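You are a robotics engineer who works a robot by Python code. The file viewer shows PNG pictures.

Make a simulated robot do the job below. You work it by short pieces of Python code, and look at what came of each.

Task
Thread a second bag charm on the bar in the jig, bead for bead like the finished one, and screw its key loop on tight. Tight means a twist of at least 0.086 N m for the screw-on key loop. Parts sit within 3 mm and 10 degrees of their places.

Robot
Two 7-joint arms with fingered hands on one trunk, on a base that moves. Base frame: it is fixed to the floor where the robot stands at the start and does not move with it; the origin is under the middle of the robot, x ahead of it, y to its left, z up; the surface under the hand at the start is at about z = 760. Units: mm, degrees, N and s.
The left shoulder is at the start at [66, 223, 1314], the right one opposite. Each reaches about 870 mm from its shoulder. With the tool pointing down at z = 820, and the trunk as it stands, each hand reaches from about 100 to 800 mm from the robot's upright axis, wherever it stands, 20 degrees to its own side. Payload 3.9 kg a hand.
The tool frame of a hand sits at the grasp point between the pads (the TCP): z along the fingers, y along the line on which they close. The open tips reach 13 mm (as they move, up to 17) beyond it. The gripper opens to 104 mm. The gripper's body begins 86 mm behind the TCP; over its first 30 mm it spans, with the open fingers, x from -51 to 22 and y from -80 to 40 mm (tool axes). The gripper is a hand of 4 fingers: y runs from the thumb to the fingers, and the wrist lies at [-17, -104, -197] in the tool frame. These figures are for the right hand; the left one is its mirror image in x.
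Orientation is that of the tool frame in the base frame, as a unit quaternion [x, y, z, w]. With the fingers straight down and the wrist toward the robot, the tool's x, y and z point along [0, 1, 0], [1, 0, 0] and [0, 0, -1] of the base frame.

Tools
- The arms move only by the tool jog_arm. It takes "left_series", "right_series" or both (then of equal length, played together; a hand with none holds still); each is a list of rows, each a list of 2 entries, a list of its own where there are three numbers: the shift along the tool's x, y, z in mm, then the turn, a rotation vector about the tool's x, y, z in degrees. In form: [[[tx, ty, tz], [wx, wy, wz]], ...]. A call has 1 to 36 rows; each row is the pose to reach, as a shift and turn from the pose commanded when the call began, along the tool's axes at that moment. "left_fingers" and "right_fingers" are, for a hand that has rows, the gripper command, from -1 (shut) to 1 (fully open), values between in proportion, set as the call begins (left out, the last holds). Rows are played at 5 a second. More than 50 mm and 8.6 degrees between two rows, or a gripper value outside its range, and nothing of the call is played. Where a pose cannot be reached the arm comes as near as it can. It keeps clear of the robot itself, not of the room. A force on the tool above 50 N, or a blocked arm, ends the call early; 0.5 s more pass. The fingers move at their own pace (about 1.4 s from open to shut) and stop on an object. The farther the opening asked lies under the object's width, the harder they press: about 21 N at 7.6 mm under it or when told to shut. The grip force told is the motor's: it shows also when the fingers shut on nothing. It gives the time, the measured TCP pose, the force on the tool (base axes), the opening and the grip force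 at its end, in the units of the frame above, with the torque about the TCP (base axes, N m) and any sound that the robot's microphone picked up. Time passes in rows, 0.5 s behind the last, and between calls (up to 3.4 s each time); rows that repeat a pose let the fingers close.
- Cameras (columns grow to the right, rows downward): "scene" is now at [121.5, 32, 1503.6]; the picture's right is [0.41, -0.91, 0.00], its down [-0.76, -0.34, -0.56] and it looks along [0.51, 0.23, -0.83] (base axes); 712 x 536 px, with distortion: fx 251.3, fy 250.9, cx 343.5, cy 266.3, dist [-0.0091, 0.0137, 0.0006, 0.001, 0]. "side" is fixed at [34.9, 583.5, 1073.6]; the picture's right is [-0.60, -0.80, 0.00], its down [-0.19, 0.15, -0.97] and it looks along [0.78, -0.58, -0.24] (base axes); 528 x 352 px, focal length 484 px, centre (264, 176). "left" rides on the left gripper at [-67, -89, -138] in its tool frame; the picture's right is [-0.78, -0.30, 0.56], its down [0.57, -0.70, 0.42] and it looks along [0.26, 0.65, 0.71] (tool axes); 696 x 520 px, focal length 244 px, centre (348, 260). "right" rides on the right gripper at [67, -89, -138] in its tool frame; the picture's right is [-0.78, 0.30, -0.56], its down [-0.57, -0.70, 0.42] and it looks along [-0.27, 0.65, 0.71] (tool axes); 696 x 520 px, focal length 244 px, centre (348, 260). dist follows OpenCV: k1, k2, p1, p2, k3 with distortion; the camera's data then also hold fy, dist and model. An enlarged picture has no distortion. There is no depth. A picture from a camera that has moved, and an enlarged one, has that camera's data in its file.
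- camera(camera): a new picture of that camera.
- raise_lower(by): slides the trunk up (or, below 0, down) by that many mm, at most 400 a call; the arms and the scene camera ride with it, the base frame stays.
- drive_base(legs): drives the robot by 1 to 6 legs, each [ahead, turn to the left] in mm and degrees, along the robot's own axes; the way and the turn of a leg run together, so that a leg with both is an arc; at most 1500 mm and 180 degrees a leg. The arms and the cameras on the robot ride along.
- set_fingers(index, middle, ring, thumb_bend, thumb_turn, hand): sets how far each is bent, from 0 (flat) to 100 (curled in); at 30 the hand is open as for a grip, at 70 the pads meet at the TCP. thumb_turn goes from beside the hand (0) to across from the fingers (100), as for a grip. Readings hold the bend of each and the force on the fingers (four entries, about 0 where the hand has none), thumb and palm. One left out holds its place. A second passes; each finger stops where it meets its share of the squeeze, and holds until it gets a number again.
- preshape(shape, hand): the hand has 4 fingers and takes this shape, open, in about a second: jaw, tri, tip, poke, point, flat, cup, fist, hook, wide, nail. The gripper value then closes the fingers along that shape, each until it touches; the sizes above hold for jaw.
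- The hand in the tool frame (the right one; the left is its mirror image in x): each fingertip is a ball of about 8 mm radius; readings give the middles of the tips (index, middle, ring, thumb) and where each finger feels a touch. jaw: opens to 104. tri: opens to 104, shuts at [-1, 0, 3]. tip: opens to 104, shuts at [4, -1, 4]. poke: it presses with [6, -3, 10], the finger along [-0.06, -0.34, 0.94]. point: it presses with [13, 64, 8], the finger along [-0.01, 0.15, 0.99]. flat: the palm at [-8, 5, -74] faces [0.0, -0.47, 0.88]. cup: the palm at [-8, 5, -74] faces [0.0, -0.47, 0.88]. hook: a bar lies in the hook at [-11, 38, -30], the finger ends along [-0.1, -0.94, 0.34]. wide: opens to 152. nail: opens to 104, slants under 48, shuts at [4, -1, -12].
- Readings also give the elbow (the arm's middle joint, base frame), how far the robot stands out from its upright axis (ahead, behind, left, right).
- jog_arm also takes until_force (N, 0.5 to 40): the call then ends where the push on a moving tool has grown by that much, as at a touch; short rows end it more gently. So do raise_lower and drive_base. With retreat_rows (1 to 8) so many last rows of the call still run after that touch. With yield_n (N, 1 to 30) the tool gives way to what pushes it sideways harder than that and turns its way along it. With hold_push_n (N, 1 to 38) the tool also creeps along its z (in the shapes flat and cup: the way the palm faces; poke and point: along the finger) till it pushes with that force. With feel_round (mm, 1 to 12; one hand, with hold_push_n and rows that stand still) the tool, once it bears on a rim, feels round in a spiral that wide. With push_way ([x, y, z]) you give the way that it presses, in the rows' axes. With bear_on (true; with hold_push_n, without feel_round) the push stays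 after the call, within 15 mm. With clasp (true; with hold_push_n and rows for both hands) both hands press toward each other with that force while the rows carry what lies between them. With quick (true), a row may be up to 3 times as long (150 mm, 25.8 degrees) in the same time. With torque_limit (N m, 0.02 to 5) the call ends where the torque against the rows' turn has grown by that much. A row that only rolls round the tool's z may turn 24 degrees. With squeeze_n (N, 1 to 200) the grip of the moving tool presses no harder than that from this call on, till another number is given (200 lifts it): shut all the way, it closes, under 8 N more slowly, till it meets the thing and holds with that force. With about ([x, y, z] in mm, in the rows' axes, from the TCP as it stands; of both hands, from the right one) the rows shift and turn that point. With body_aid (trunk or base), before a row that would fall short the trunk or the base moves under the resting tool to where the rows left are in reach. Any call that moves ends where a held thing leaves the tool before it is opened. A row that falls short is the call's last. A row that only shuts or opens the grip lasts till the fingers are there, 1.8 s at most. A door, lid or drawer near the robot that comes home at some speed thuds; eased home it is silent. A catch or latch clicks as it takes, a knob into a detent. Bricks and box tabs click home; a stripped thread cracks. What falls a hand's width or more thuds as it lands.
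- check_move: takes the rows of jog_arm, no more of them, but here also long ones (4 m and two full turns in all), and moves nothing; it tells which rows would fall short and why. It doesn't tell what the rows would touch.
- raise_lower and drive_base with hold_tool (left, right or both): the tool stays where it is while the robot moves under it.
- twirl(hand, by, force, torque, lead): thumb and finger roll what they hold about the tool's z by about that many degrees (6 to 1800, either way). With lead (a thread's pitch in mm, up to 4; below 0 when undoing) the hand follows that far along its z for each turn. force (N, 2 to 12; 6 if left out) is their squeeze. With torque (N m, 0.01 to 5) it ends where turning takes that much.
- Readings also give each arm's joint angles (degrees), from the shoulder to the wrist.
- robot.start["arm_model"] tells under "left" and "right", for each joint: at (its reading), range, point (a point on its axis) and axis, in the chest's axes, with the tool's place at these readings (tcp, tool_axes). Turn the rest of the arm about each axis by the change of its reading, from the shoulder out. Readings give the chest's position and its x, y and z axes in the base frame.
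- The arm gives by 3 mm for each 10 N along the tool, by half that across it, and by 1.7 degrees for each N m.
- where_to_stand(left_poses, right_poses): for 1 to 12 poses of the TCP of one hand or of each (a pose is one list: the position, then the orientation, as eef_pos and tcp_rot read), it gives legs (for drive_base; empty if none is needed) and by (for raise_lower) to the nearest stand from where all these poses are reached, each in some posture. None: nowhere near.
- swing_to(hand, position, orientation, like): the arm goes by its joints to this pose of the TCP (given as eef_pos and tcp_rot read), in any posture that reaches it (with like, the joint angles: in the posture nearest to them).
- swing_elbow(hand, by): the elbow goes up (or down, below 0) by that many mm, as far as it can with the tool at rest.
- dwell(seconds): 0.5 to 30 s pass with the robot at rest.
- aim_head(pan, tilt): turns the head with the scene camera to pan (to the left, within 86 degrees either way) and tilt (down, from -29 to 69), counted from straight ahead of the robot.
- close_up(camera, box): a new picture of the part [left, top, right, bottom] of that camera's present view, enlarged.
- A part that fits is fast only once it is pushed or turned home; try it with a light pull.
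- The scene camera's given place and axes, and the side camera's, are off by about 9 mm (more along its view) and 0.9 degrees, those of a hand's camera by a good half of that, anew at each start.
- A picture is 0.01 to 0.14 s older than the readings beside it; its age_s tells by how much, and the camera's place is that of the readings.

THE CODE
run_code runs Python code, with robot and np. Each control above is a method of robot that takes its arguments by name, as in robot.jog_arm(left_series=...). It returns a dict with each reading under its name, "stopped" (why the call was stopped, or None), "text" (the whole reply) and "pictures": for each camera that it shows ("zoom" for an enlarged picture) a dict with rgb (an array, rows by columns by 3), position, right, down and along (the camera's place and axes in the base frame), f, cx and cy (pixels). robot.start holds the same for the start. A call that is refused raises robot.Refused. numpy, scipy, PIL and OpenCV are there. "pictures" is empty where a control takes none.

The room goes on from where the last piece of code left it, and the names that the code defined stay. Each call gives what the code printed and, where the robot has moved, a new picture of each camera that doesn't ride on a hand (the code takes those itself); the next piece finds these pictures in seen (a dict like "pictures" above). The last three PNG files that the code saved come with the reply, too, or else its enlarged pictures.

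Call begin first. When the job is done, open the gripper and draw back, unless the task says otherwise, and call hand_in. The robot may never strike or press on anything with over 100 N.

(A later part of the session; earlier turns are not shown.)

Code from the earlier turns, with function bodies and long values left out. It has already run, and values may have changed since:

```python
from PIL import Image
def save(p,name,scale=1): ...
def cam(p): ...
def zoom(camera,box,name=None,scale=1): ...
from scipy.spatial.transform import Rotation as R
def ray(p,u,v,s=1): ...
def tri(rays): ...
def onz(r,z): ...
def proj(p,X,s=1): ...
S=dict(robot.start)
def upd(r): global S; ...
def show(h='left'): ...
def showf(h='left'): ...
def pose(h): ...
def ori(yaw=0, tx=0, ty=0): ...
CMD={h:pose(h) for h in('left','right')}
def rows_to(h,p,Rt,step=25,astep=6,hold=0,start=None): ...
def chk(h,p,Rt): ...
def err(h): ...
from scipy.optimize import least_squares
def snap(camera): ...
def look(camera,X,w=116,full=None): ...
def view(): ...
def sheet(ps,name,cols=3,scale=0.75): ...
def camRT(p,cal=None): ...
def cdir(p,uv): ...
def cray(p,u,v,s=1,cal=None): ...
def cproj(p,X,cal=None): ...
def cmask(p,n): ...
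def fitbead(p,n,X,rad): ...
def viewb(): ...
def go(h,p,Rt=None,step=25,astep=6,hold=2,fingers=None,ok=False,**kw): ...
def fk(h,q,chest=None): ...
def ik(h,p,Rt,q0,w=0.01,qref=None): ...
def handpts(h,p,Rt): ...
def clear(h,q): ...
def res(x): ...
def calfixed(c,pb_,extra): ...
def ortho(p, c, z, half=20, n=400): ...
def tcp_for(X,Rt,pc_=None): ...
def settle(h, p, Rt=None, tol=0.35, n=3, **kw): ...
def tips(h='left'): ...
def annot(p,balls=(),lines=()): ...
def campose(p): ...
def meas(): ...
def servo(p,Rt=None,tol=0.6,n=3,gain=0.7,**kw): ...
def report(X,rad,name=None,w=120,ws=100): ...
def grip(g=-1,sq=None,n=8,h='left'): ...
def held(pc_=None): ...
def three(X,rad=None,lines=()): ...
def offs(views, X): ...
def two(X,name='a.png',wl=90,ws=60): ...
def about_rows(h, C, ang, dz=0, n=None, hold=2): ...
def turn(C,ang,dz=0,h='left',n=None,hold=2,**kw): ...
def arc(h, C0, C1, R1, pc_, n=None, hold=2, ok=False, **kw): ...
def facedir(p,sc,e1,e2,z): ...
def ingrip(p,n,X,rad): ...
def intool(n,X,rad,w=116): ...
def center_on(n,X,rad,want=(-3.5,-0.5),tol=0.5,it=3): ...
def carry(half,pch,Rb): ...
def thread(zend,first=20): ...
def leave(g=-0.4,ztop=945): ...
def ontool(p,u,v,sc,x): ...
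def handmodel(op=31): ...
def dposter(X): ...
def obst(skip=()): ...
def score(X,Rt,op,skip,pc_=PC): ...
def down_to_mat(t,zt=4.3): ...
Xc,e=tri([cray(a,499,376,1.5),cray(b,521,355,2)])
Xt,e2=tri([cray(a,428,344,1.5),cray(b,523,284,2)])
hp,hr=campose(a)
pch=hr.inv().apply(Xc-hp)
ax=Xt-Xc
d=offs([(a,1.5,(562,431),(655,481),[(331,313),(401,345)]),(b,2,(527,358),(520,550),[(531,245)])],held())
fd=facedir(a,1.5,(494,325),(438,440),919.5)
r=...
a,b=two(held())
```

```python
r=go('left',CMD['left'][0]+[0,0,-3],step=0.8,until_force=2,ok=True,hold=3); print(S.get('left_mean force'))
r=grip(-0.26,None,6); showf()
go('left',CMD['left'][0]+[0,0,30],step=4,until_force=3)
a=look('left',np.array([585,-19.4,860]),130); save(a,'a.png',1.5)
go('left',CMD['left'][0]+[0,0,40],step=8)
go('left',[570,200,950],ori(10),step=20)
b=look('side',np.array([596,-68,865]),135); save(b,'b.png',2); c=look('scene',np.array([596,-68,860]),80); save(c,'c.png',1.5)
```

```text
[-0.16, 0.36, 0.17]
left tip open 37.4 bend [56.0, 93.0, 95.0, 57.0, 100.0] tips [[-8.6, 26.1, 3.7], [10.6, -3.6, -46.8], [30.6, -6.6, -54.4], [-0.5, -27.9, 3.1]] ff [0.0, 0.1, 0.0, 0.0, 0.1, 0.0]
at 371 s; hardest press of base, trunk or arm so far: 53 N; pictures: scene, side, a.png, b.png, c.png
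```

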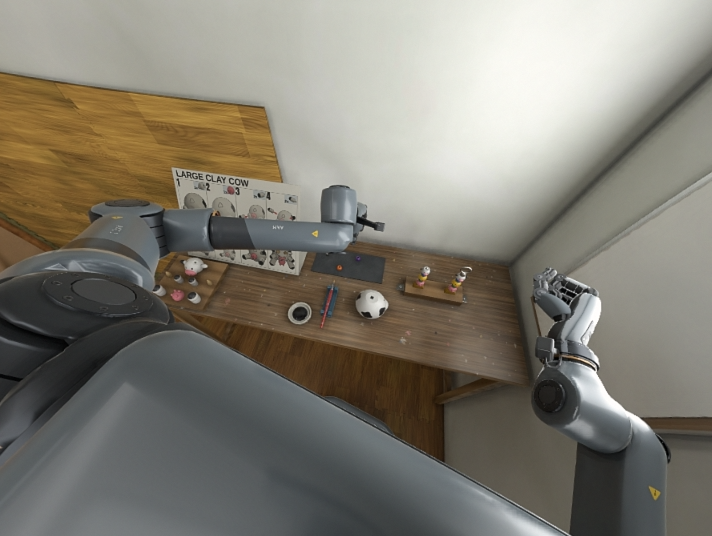

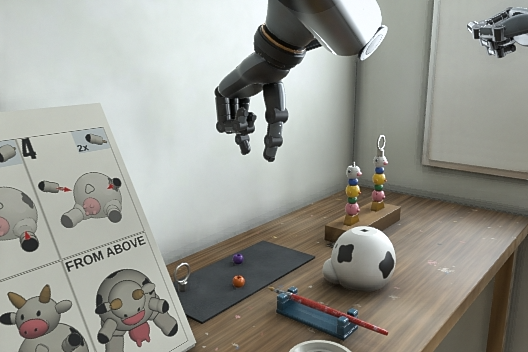

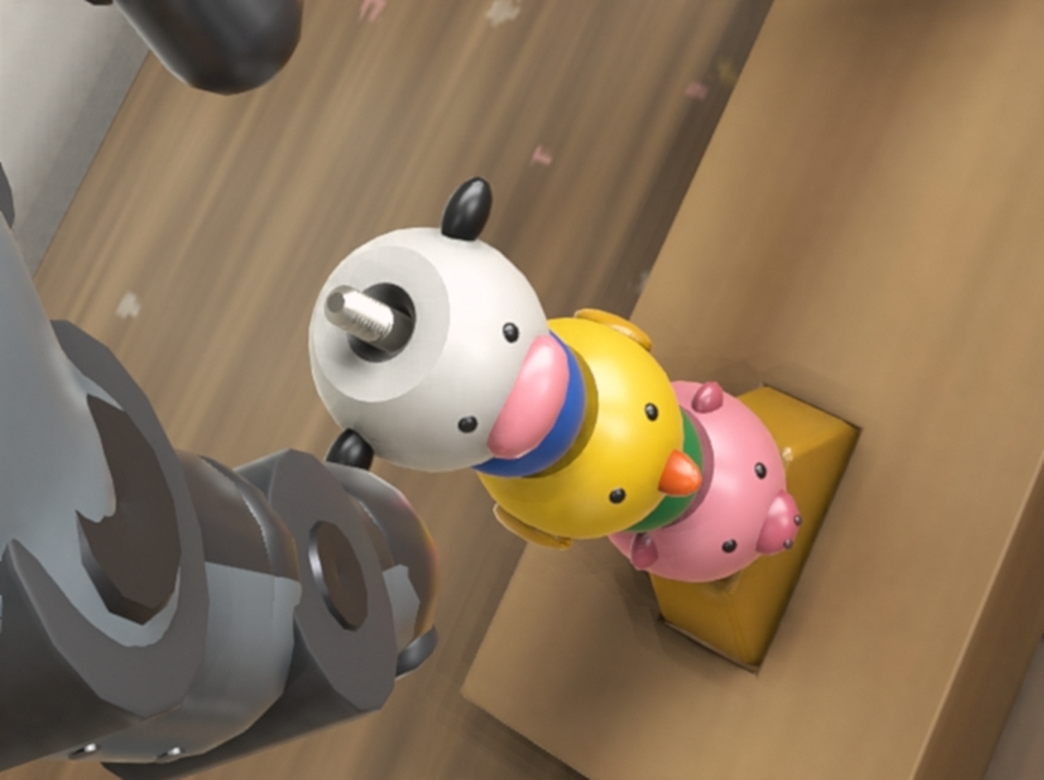

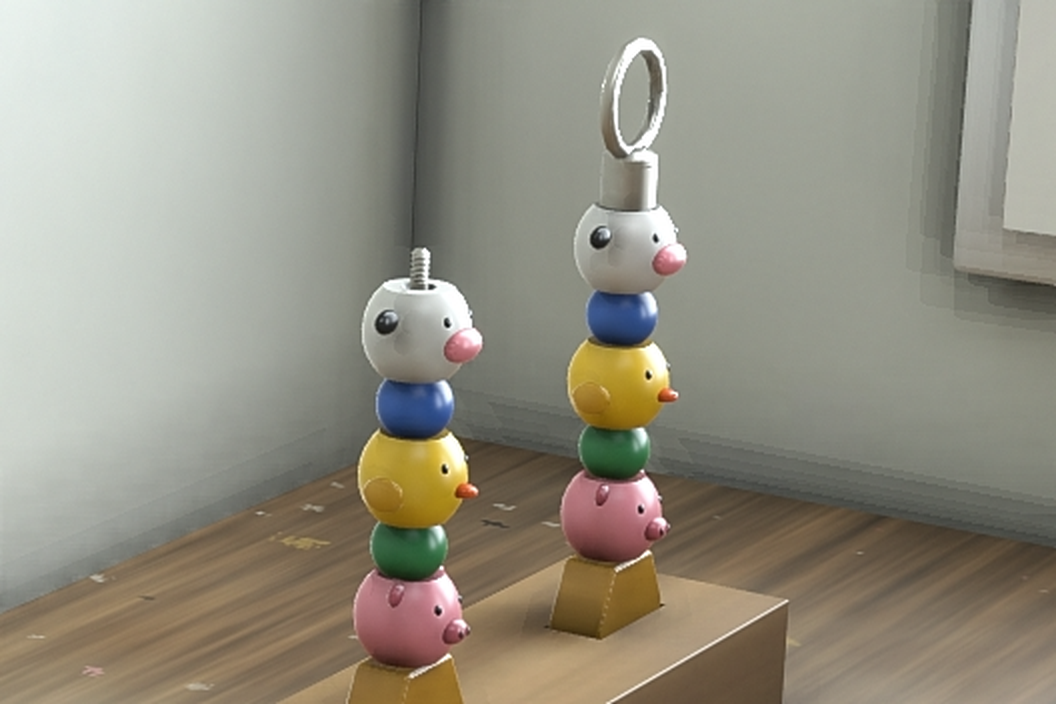

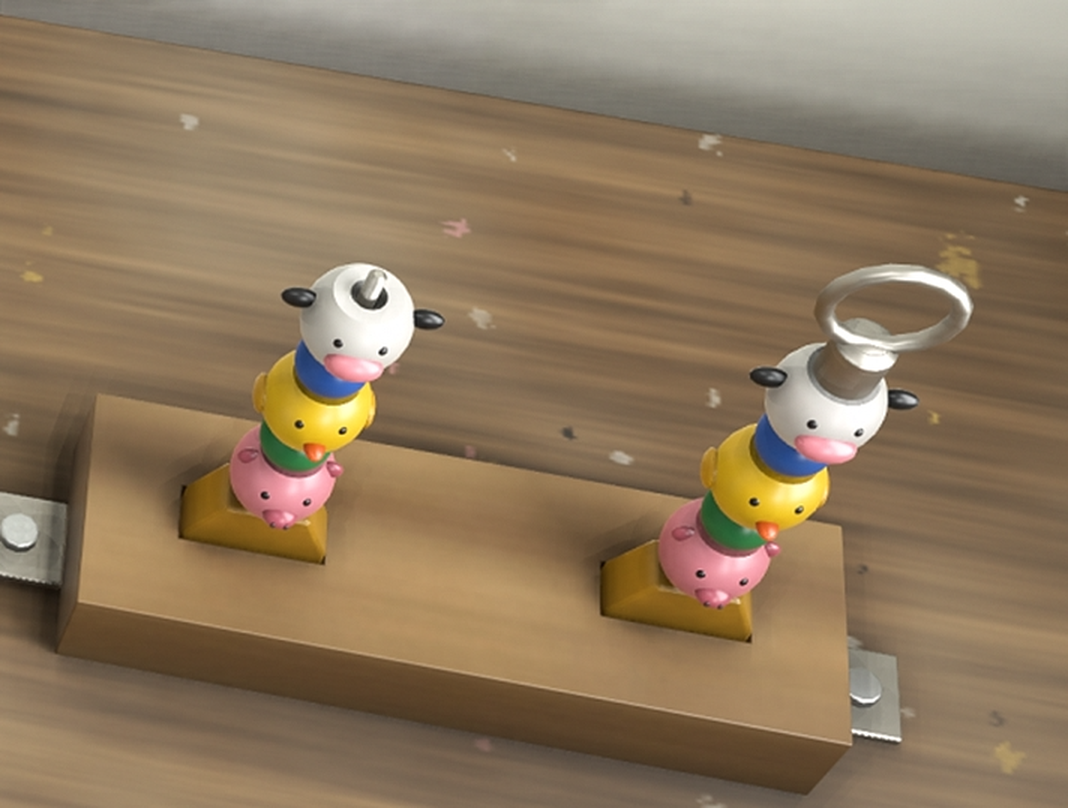

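```python
print('cow',facedir(a,1.5,(510,332),(467,424),885),'chick',facedir(a,1.5,(651,411),(617,495),851.5),'pig',facedir(a,1.5,(760,470),(729,545),817.5))
Lc=np.array([585.8,314,785.])
LV=[]
for p,Rt in (([545,275,850],ori(10)),([560,285,850],ori(70)),([585,250,850],ori(25))):
    go('left',p,Rt,step=15); LV.append(look('left',Lc,116))
go('left',[585,235,860],ori(25)); LV.append(look('side',Lc,88))
sheet(LV,'a.png',2,1)
```

```text
cow (np.float64(192.90430972837822), np.float64(12.904309728378223), np.float64(9.7), array([574.89, -21.36, 885.  ])) chick (np.float64(195.3266574467894), np.float64(15.326657446789412), np.float64(9.7), array([574.43, -21.51, 851.5 ])) pig (np.float64(194.1853571074186), np.float64(14.185357107418596), np.float64(9.7), array([575.16, -21.65, 817.5 ]))
at 379 s; hardest press of base, trunk or arm so far: 53 N; pictures: scene, side, a.png
```

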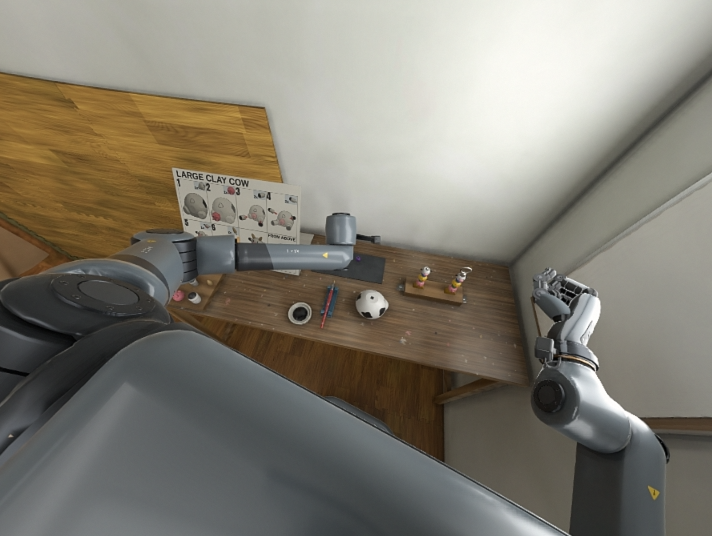

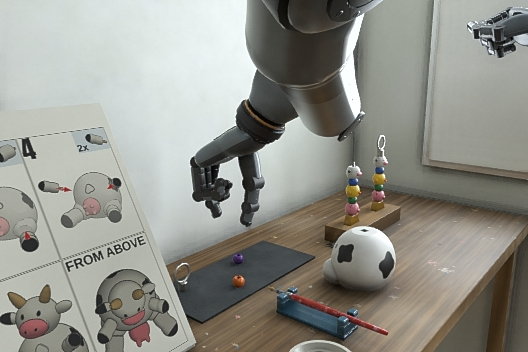

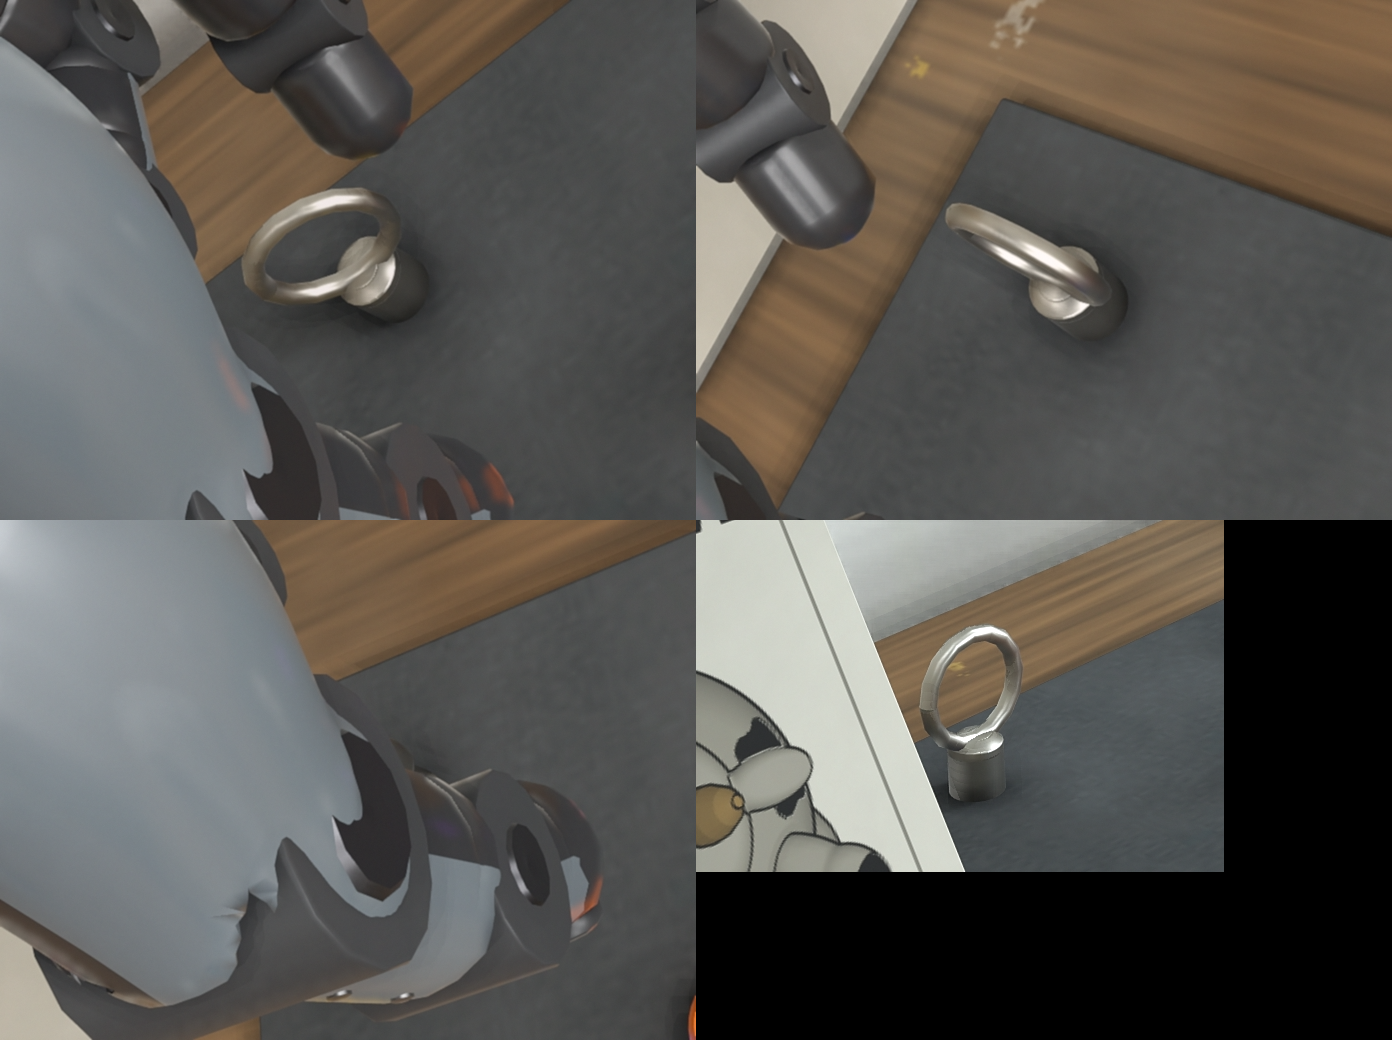

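```python
def ringpts(c,ang,Rr,n=360):
    t=np.linspace(0,2*np.pi,n)[:,None]; u=np.array([np.cos(np.radians(ang)),np.sin(np.radians(ang)),0])
    return np.array(c)+Rr*(u*np.cos(t)+np.array([0,0,1.])*np.sin(t))
def fitring(obs,x0):
    def f(x):
        out=[]
        for p,pts in obs:
            uv=cproj(p,ringpts(x[:3],x[3],x[4],1500))
            for q in pts: out.append(np.linalg.norm(uv-q,axis=1).min())
        return np.array(out)
    s=least_squares(f,x0,diff_step=None,x_scale=[1,1,1,3,1],jac='3-point'); return s.x,s.fun
obs=[(LV[0],[(254,265),(270,230),(305,208),(350,197),(385,212),(388,238),(358,270),(305,294),(268,291)]),
     (LV[1],[(957-696,215),(1100-696,293),(1030-696,246)]),
     (LV[3],[(985-696,633-520),(1015-696,672-520),(1003-696,715-520),(960-696,742-520),(928-696,705-520),(942-696,659-520)])]
def fitring(obs,x0):
    def f(x):
        out=[]
        for p,pts in obs:
            uv=cproj(p,ringpts(x[:3],x[3],x[4],720)); A=uv[:-1];D=uv[1:]-A
            for q in pts:
                t=np.clip(((q-A)*D).sum(1)/((D*D).sum(1)+1e-12),0,1); out.append(np.linalg.norm(A+D*t[:,None]-q,axis=1).min())
        return np.array(out)
    s=least_squares(f,x0); return s.x,s.fun
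x,fun=fitring(obs,[586,314,792,97,13]); print(x,fun); RING=x.copy()
print('cap top',tri([cray(LV[0],368,271),cray(LV[1],1063-696,284),cray(LV[3],975-696,741-520)]))
ims=[]
for p in(LV[0],LV[1],LV[3]):
    pts=ringpts(x[:3],x[3],x[4],40); ims.append(annot(p,[],list(zip(pts[:-1],pts[1:]))))
sheet(ims,'a.png',3,0.75)
def pinchori(dirang,ty=0,py=(-8.6,40,1.4)):
    y=np.array(py,float); y/=np.linalg.norm(y); z=np.array([0,0,1.]); z-=y*(y@z); z/=np.linalg.norm(z)
    return ori(dirang,0,ty)*R.from_matrix(np.array([np.cross(y,z),y,z]).T).inv()
for ty in(0,-10,-15,-20,-25):
    Rt=pinchori(x[3],ty); c=score(x[:3],Rt,40,('loop','chick','blue','cow')); q,e=ik('left',tcp_for(x[:3],Rt),Rt,[17.4,32.9,-44.7,82,-1.2,-89.3,114.7]); print(ty,{k:round(float(v),1) for k,v in c.items()},q,e)
```

```text
[586.02 313.87 792.17 102.35  13.1 ] [1.33 4.9  3.9  3.4  3.42 6.3  6.39 1.21 1.71 1.7  5.93 4.48 7.43 0.41 4.43 3.77 1.76 4.78]
cap top (array([585.69, 313.77, 777.89]), [0.95, 0.82, 0.32])
0 {'poster': 24.3, 'wall': -15.8, 'orange': 46.6, 'purple': 68.8} [ 40.89  13.86 -38.8   37.63  13.04 -96.35 139.45] 0.007503870027719674
-10 {'poster': 24.5, 'wall': 10.6, 'orange': 46.7, 'purple': 69.0} [ 31.95  16.61 -36.84  51.98   4.42 -95.53 146.72] 0.0033860124358834585
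-15 {'poster': 24.6, 'wall': 24.0, 'orange': 45.4, 'purple': 69.0} [ 28.55  17.44 -36.84  56.54   0.67 -93.96 150.43] 0.0027853071689700835
-20 {'poster': 24.2, 'wall': 37.6, 'orange': 43.7, 'purple': 69.1} [ 25.59  18.11 -37.17  60.01  -3.03 -91.99 154.31] 0.002523732258445346
-25 {'poster': 23.9, 'wall': 51.5, 'orange': 42.0, 'purple': 68.9} [ 22.99  18.68 -37.79  62.57  -6.75 -89.75 158.45] 0.0024982440936841955
at 379 s; hardest press of base, trunk or arm so far: 53 N; pictures: a.png
```

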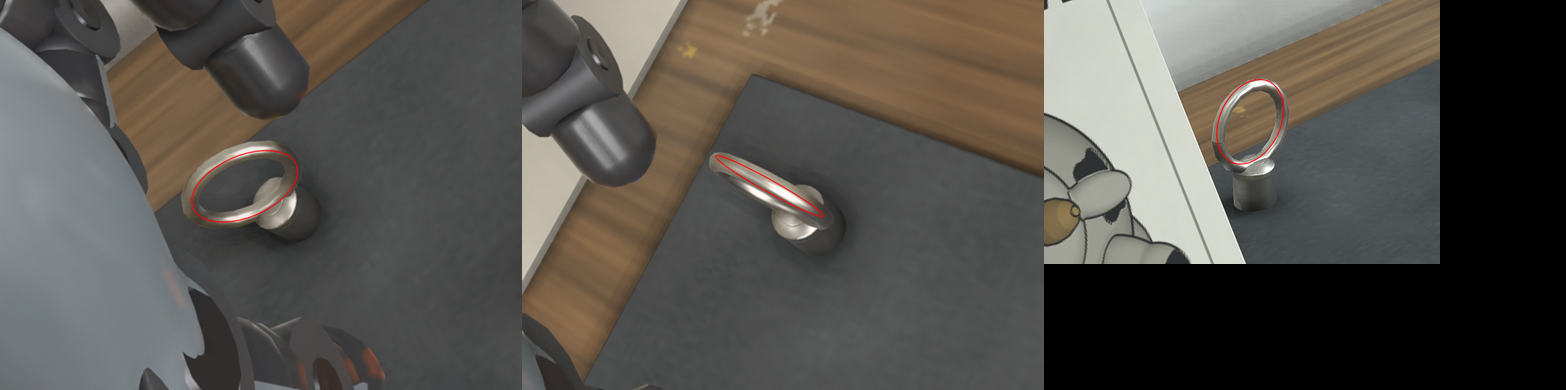

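```python
Rt=pinchori(101.5,-20); PCr=np.array([-4.1,-1.0,3.4]); Xr=RING[:3].copy()
go('left',tcp_for([545,255,875],Rt,PCr),Rt,step=15,astep=5,fingers=-0.19)
print(S['left_joint angles'])
go('left',tcp_for(Xr+[0,0,40],Rt,PCr),Rt,step=6,until_force=3); show(); showf(); print(S['left_joint angles'],S['stands out'])
def ringrep(c,ang,w=130,ws=100):
    T=tips(); a=look('left',c+[0,0,3],w); b=look('side',c+[0,0,8],ws); pts=ringpts(c,ang,13.1,40); L=list(zip(pts[:-1],pts[1:]))
    hp,hr=campose(a); T2=hp+hr.apply(S['left_fingertips']); B=[(T2[0],8),(T2[3],8)]; L2=L+[(T2[0],T2[3])]
    Image.fromarray(annot(a,B,L2)).resize((1044,780),Image.LANCZOS).save('a.png'); Image.fromarray(annot(b,B,L2)).resize((1056,704),Image.LANCZOS).save('b.png')
    print('ring in tool',hr.inv().apply(c-hp),'pinch mid - ring',(T2[0]+T2[3])/2-c,'dir',np.degrees(np.arctan2(*(T2[0]-T2[3])[[1,0]])))
    return a,b
a,b=ringrep(Xr,101.5,170,130)
```

```text
[21.3, 22.6, -41.2, 86.6, -0.7, -112.0, 156.9]
left pos [581.3, 312.0, 834.8] q [-0.205, 0.963, 0.016, 0.173] F [0.4, -0.4, 0.3] T [-0.02, 0.04, 0.01] open 40.4 gf 0.1 stopped None
left tip open 40.4 bend [54.0, 93.0, 95.0, 55.0, 100.0] tips [[-9.2, 28.9, 3.6], [10.6, -3.6, -46.8], [30.6, -6.6, -54.4], [0.0, -30.0, 2.7]] ff [0.0, 0.0, 0.0, 0.0, 0.0, 0.0]
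[23.7, 19.8, -34.1, 69.2, -4.7, -98.0, 150.3] [648.0, 235.0, 374.0, 345.0]
ring in tool [10.62 -1.36 40.98] pinch mid - ring [ 0.3   2.77 40.69] dir 105.11145247660842
at 388 s; hardest press of base, trunk or arm so far: 53 N; pictures: scene, side, a.png, b.png
```

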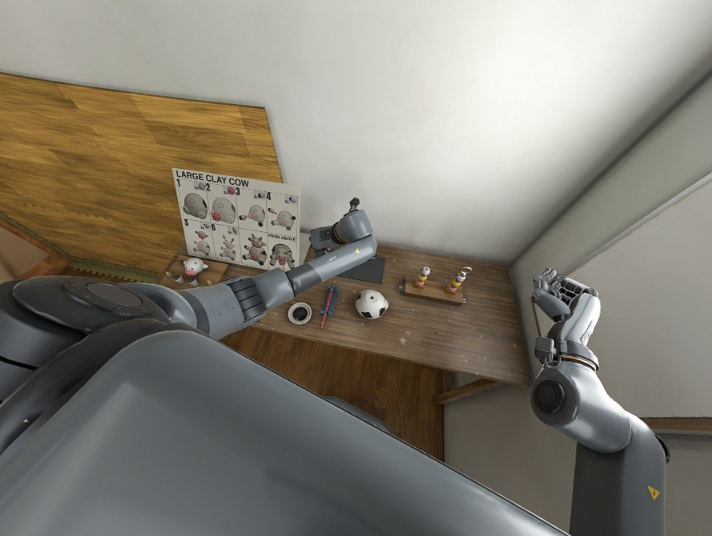

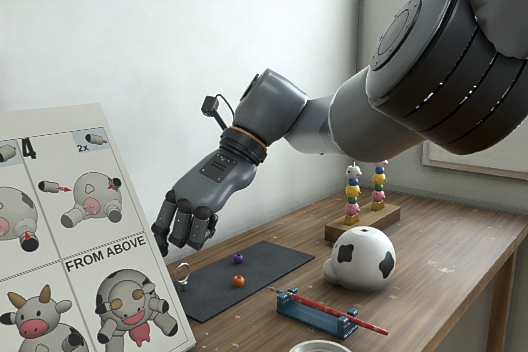

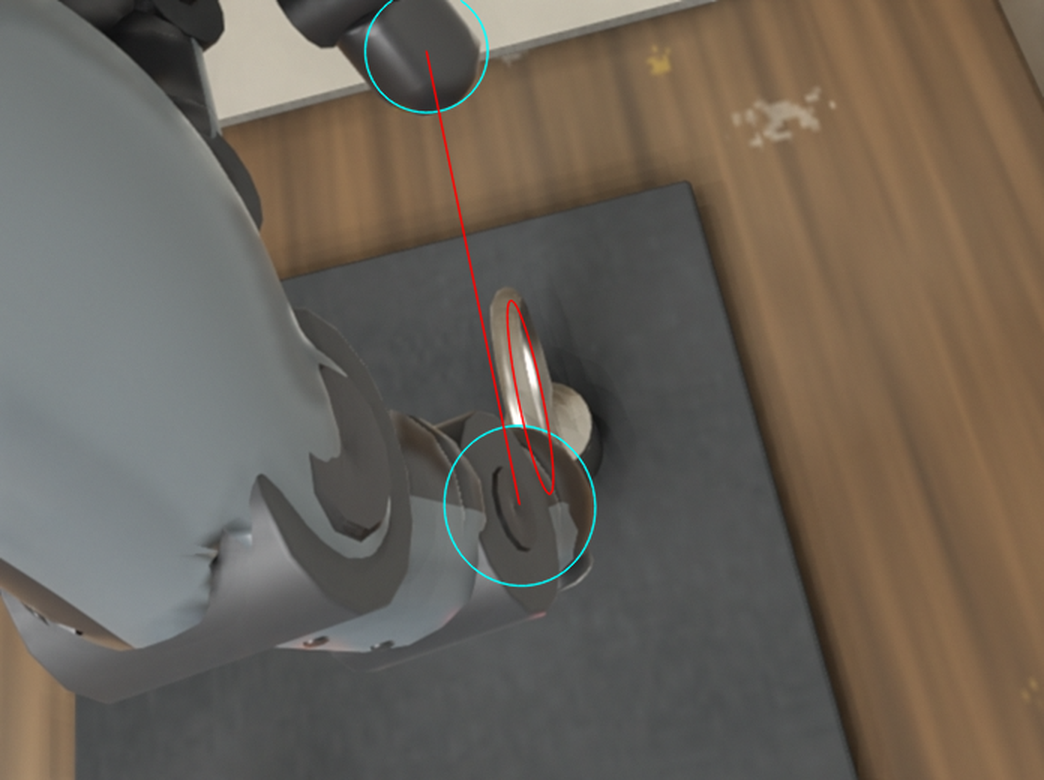

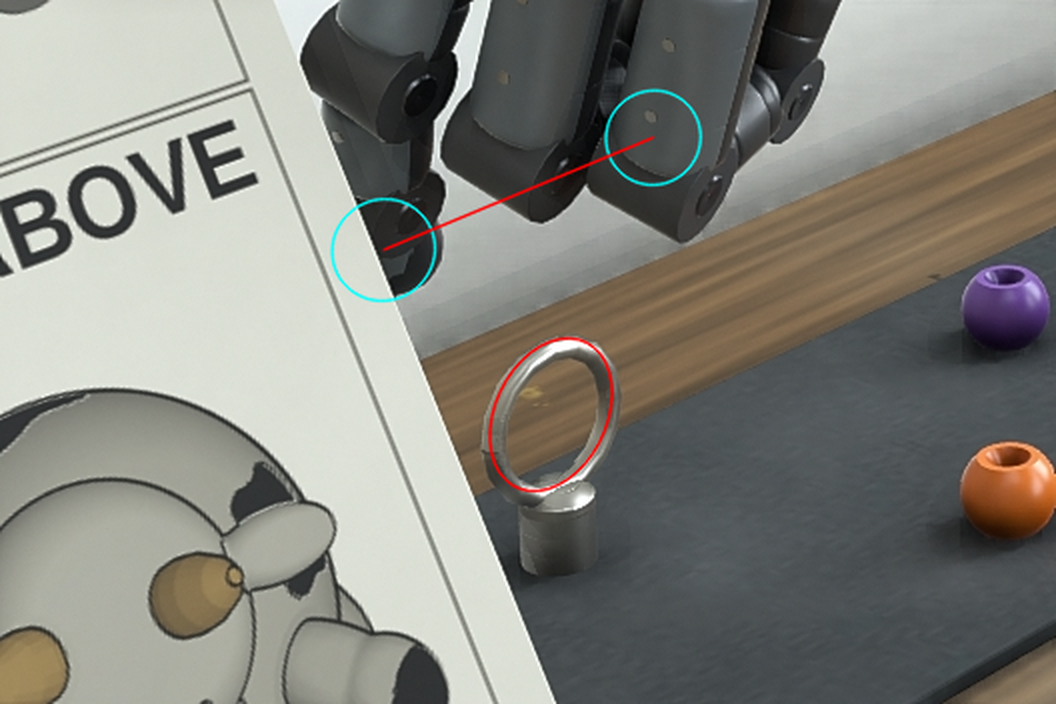

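```python
Xr=np.array([585.5,313.7,791.3])
def pinchmid():
    hp,hr=meas(); T2=hp+hr.apply(S['left_fingertips']); return (T2[0]+T2[3])/2
go('left',CMD['left'][0]+[-0.6,-2.8,-22],step=3,until_force=2.5); e=Xr-pinchmid(); print(e)
go('left',CMD['left'][0]+np.r_[0.7*e[:2],e[2]],step=1.5,until_force=2,hold=3); show(); print(S['stands out'])
a,b=ringrep(Xr,101.5)
```

```text
[  0.15   0.73 -18.16]
left pos [580.5, 311.8, 791.7] q [-0.205, 0.963, 0.016, 0.173] F [-1.2, -0.9, 0.6] T [-0.03, -0.03, 0.02] open 40.4 gf 0.1 stopped None
[648.0, 235.0, 363.0, 345.0]
ring in tool [-2.28 -1.44  2.69] pinch mid - ring [1.78 1.77 0.33] dir 105.08823554484222
at 393 s; hardest press of base, trunk or arm so far: 53 N; pictures: scene, side, a.png, b.png
```

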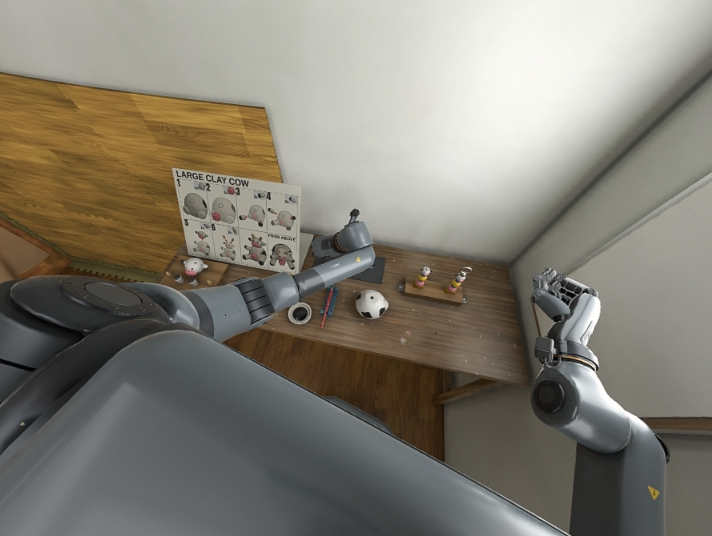

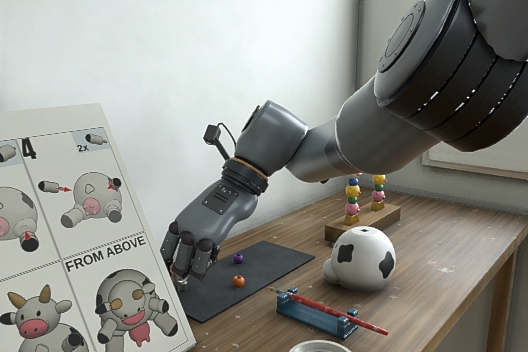

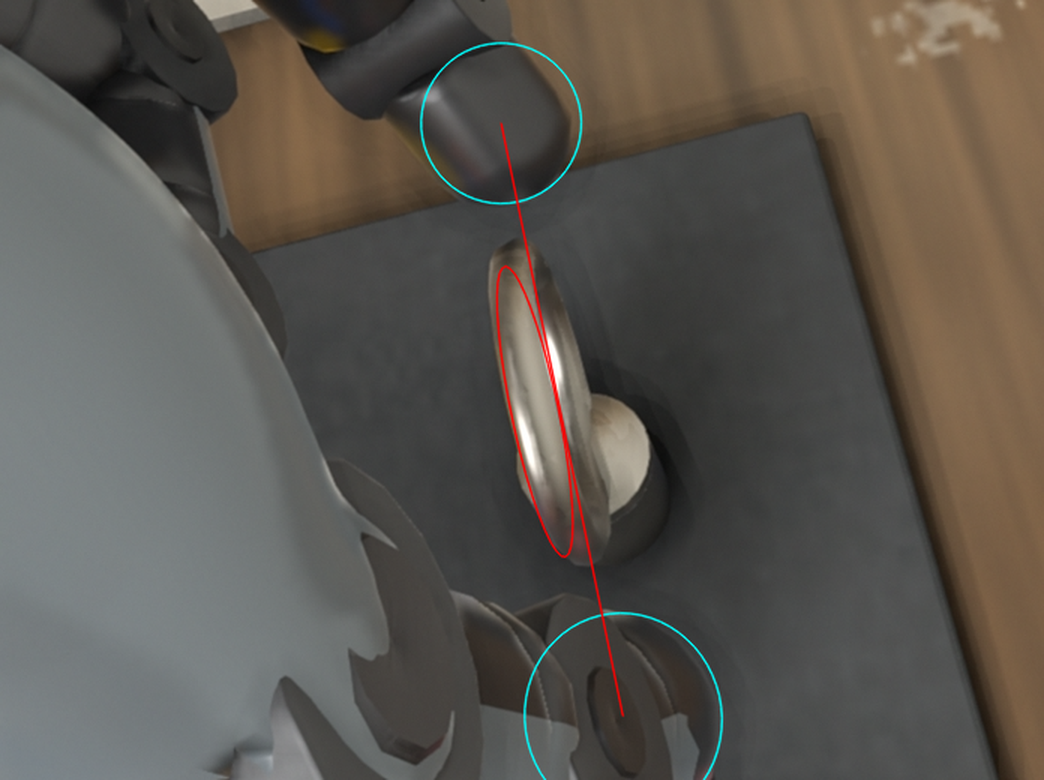

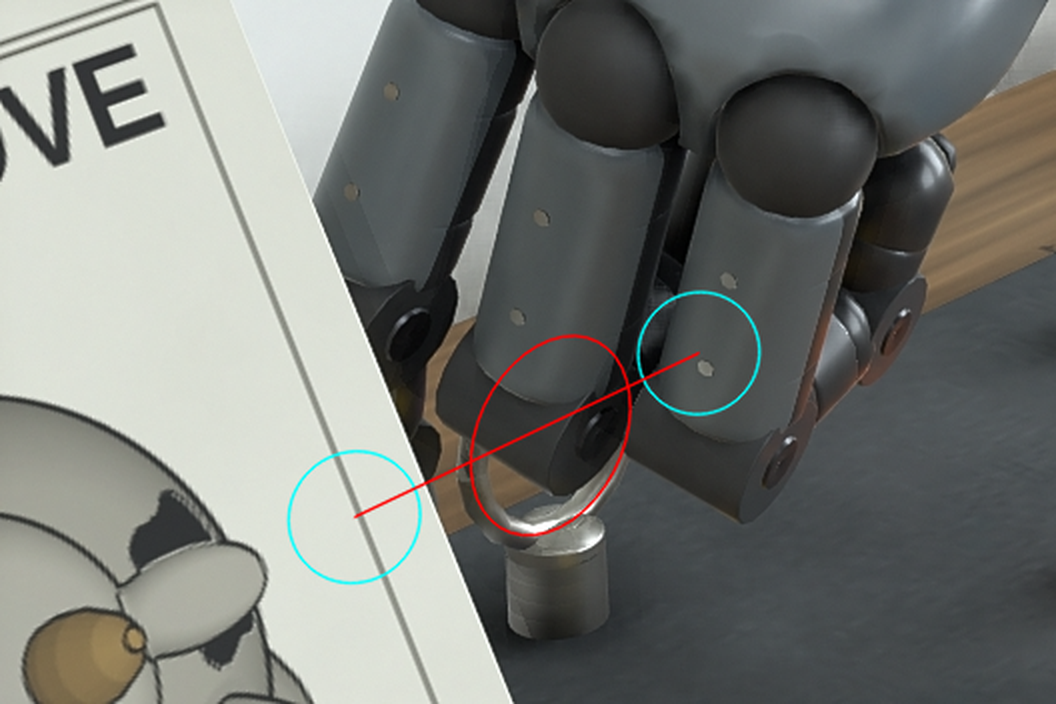

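```python
r=grip(-1,5,10); show(); showf(); print(S.get('left_mean force'),S.get('left_touch'))
a,b=ringrep(Xr,101.5)
```

```text
left pos [580.5, 311.9, 791.8] q [-0.205, 0.963, 0.016, 0.173] F [-0.3, 0.2, 0.1] T [-0.01, 0.02, 0.04] open 23.6 gf 5.6 stopped None
left tip open 23.6 bend [60.0, 100.0, 100.0, 61.0, 100.0] tips [[-9.1, 19.7, 4.1], [11.3, -2.4, -55.3], [30.2, -5.9, -62.5], [0.9, -20.2, 2.8]] ff [5.6, 0.1, 0.1, 0.1, 5.4, 0.0]
[-0.02, 0.03, 0.2] [[-7.6, 15.0, 6.1], None, None, [-1.1, -14.1, 3.5]]
ring in tool [-2.26 -1.51  2.73] pinch mid - ring [ 1.3   1.95 -0.1 ] dir 99.89794506931925
at 396 s; hardest press of base, trunk or arm so far: 53 N; pictures: scene, side, a.png, b.png
```

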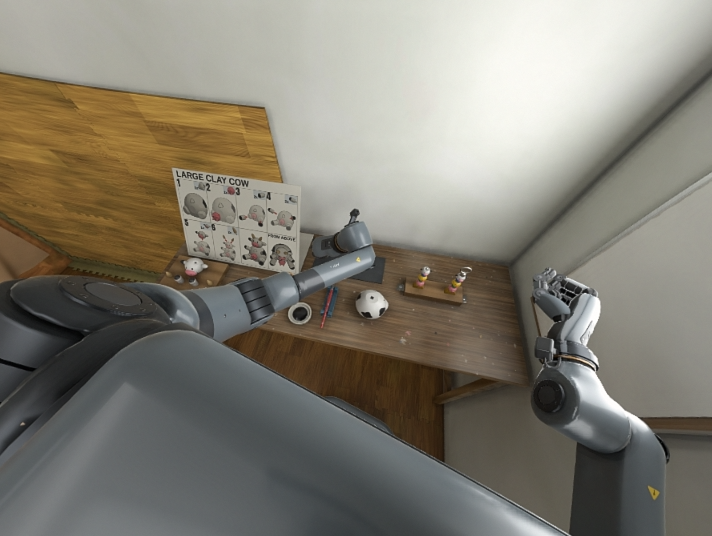

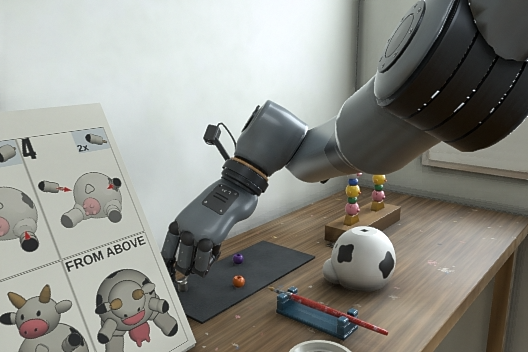

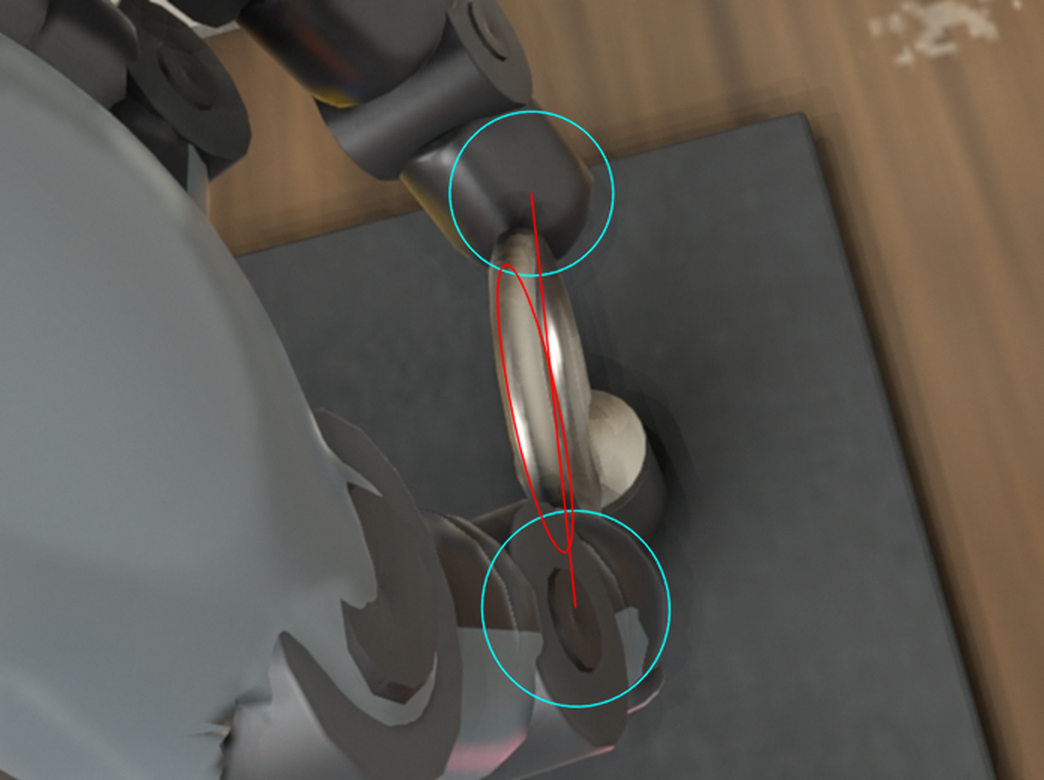

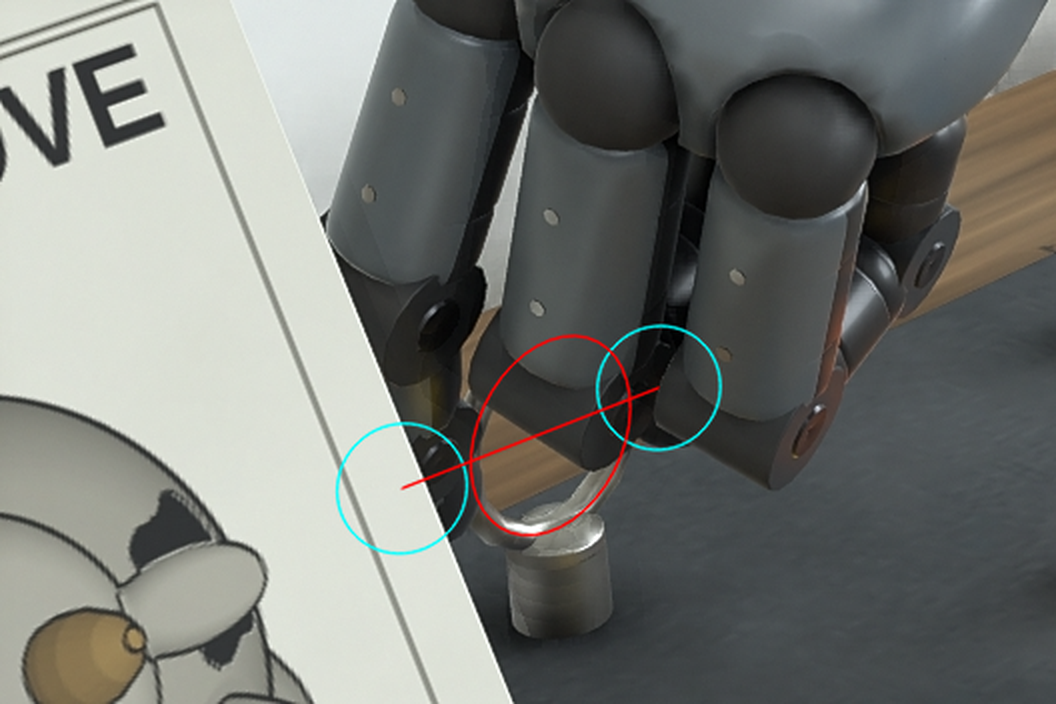

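```python
go('left',CMD['left'][0]+[0,0,12],step=2,hold=3); showf()
go('left',CMD['left'][0]+[0,-45,0],step=5); showf()
C=CMD['left'][0]+CMD['left'][1].apply(PCr)
r=turn(C,-75,0,n=25,until_force=4); show(); showf(); print(S.get('left_touch'))
a,b=two(held()+[0,0,-10])
```

```text
left tip open 22.3 bend [60.0, 100.0, 100.0, 62.0, 100.0] tips [[-9.1, 19.7, 4.1], [11.3, -2.4, -55.3], [30.0, -5.3, -61.8], [-0.7, -21.4, 3.2]] ff [5.2, 0.0, 0.0, 0.0, 5.5, 0.0]
left tip open 22.4 bend [60.0, 97.0, 99.0, 61.0, 100.0] tips [[-9.2, 20.4, 5.1], [10.9, -4.1, -52.5], [31.0, -6.0, -60.0], [0.7, -20.9, 2.7]] ff [3.6, 0.0, 0.0, 0.0, 3.8, 0.1]
left pos [582.3, 271.7, 806.4] q [0.425, 0.888, -0.095, 0.148] F [-0.2, 0.5, 0.7] T [0.0, 0.0, 0.0] open 22.4 gf 3.3 stopped None
left tip open 22.4 bend [60.0, 97.0, 99.0, 61.0, 100.0] tips [[-9.2, 20.4, 5.1], [10.9, -4.1, -52.5], [31.0, -6.0, -60.0], [0.7, -20.9, 2.7]] ff [3.5, 0.1, 0.0, 0.0, 3.9, 0.0]
[[-8.1, 13.7, 6.2], None, None, [-2.2, -13.9, 3.0]]
at 406 s; hardest press of base, trunk or arm so far: 53 N; pictures: scene, side, a.png, b.png
```

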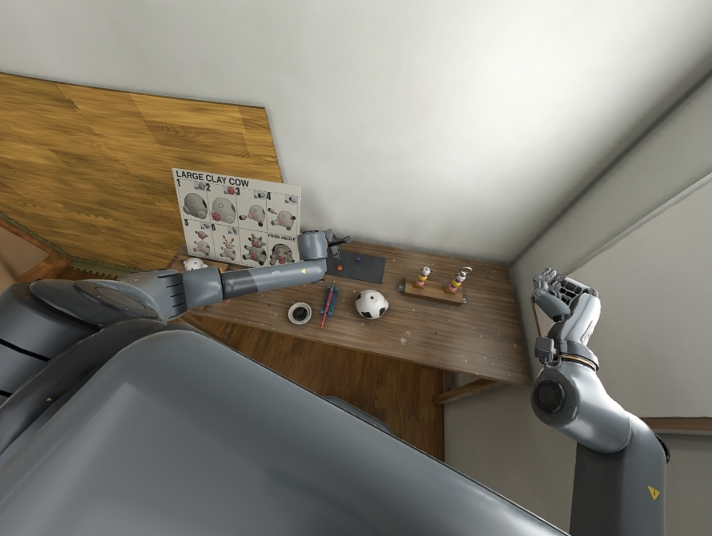

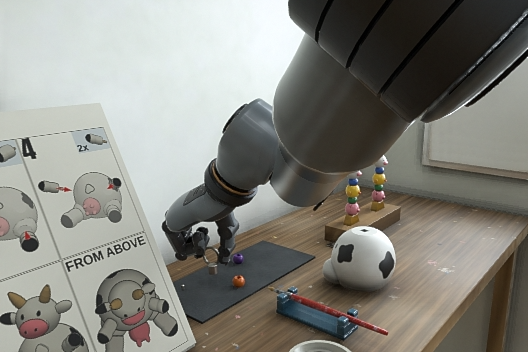

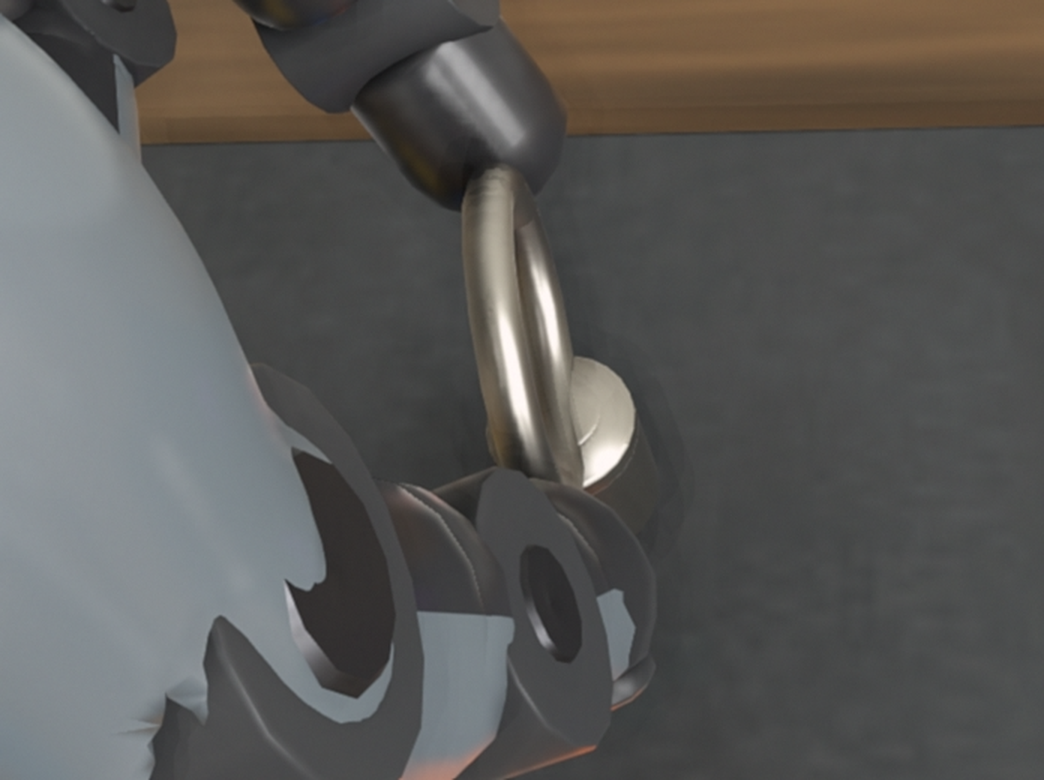

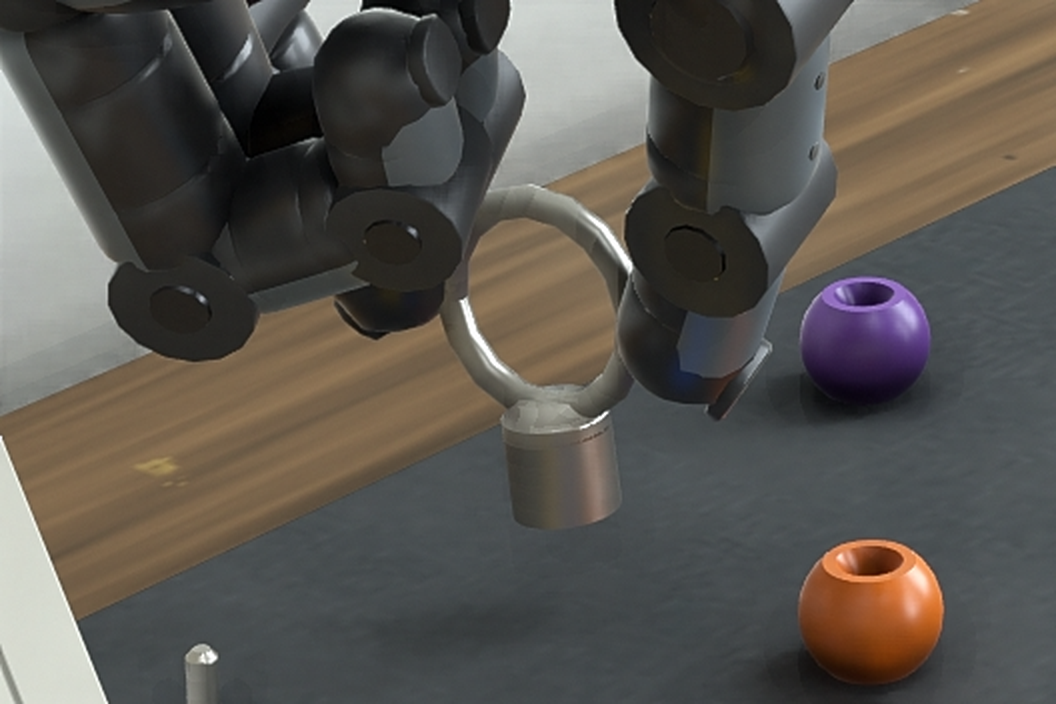

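```python
Xring,e=tri([cray(a,527,346,1.5),cray(b,540,301,2)]); Xcap,e2=tri([cray(a,577,422,1.5),cray(b,555,412,2)]); ax=Xring-Xcap; print(Xring,e,Xcap,e2,ax,np.degrees(np.arctan2(ax[:2],ax[2])))
o,d=cray(b,201,647,2); t=((np.array([585.6,313.8])-o[:2])@d[:2])/(d[:2]@d[:2]); print('peg top',o+d*t)
L=[(Xcap+[0,0,-14],Xcap+[0,0,30])]
b2=look('side',Xcap,88); Image.fromarray(annot(b2,[],L)).resize((1320,880),Image.LANCZOS).save('b.png')
b3=look('side',np.array([585.6,313.8,770]),88); save(b3,'c.png',1.5)
```

```text
[586.05 266.46 802.85] [0.86, 0.86] [585.67 265.15 788.49] [0.93, 0.93] [ 0.38  1.31 14.37] [1.51 5.23]
peg top [585.6  313.81 773.86]
at 406 s; hardest press of base, trunk or arm so far: 53 N; pictures: b.png, c.png
```

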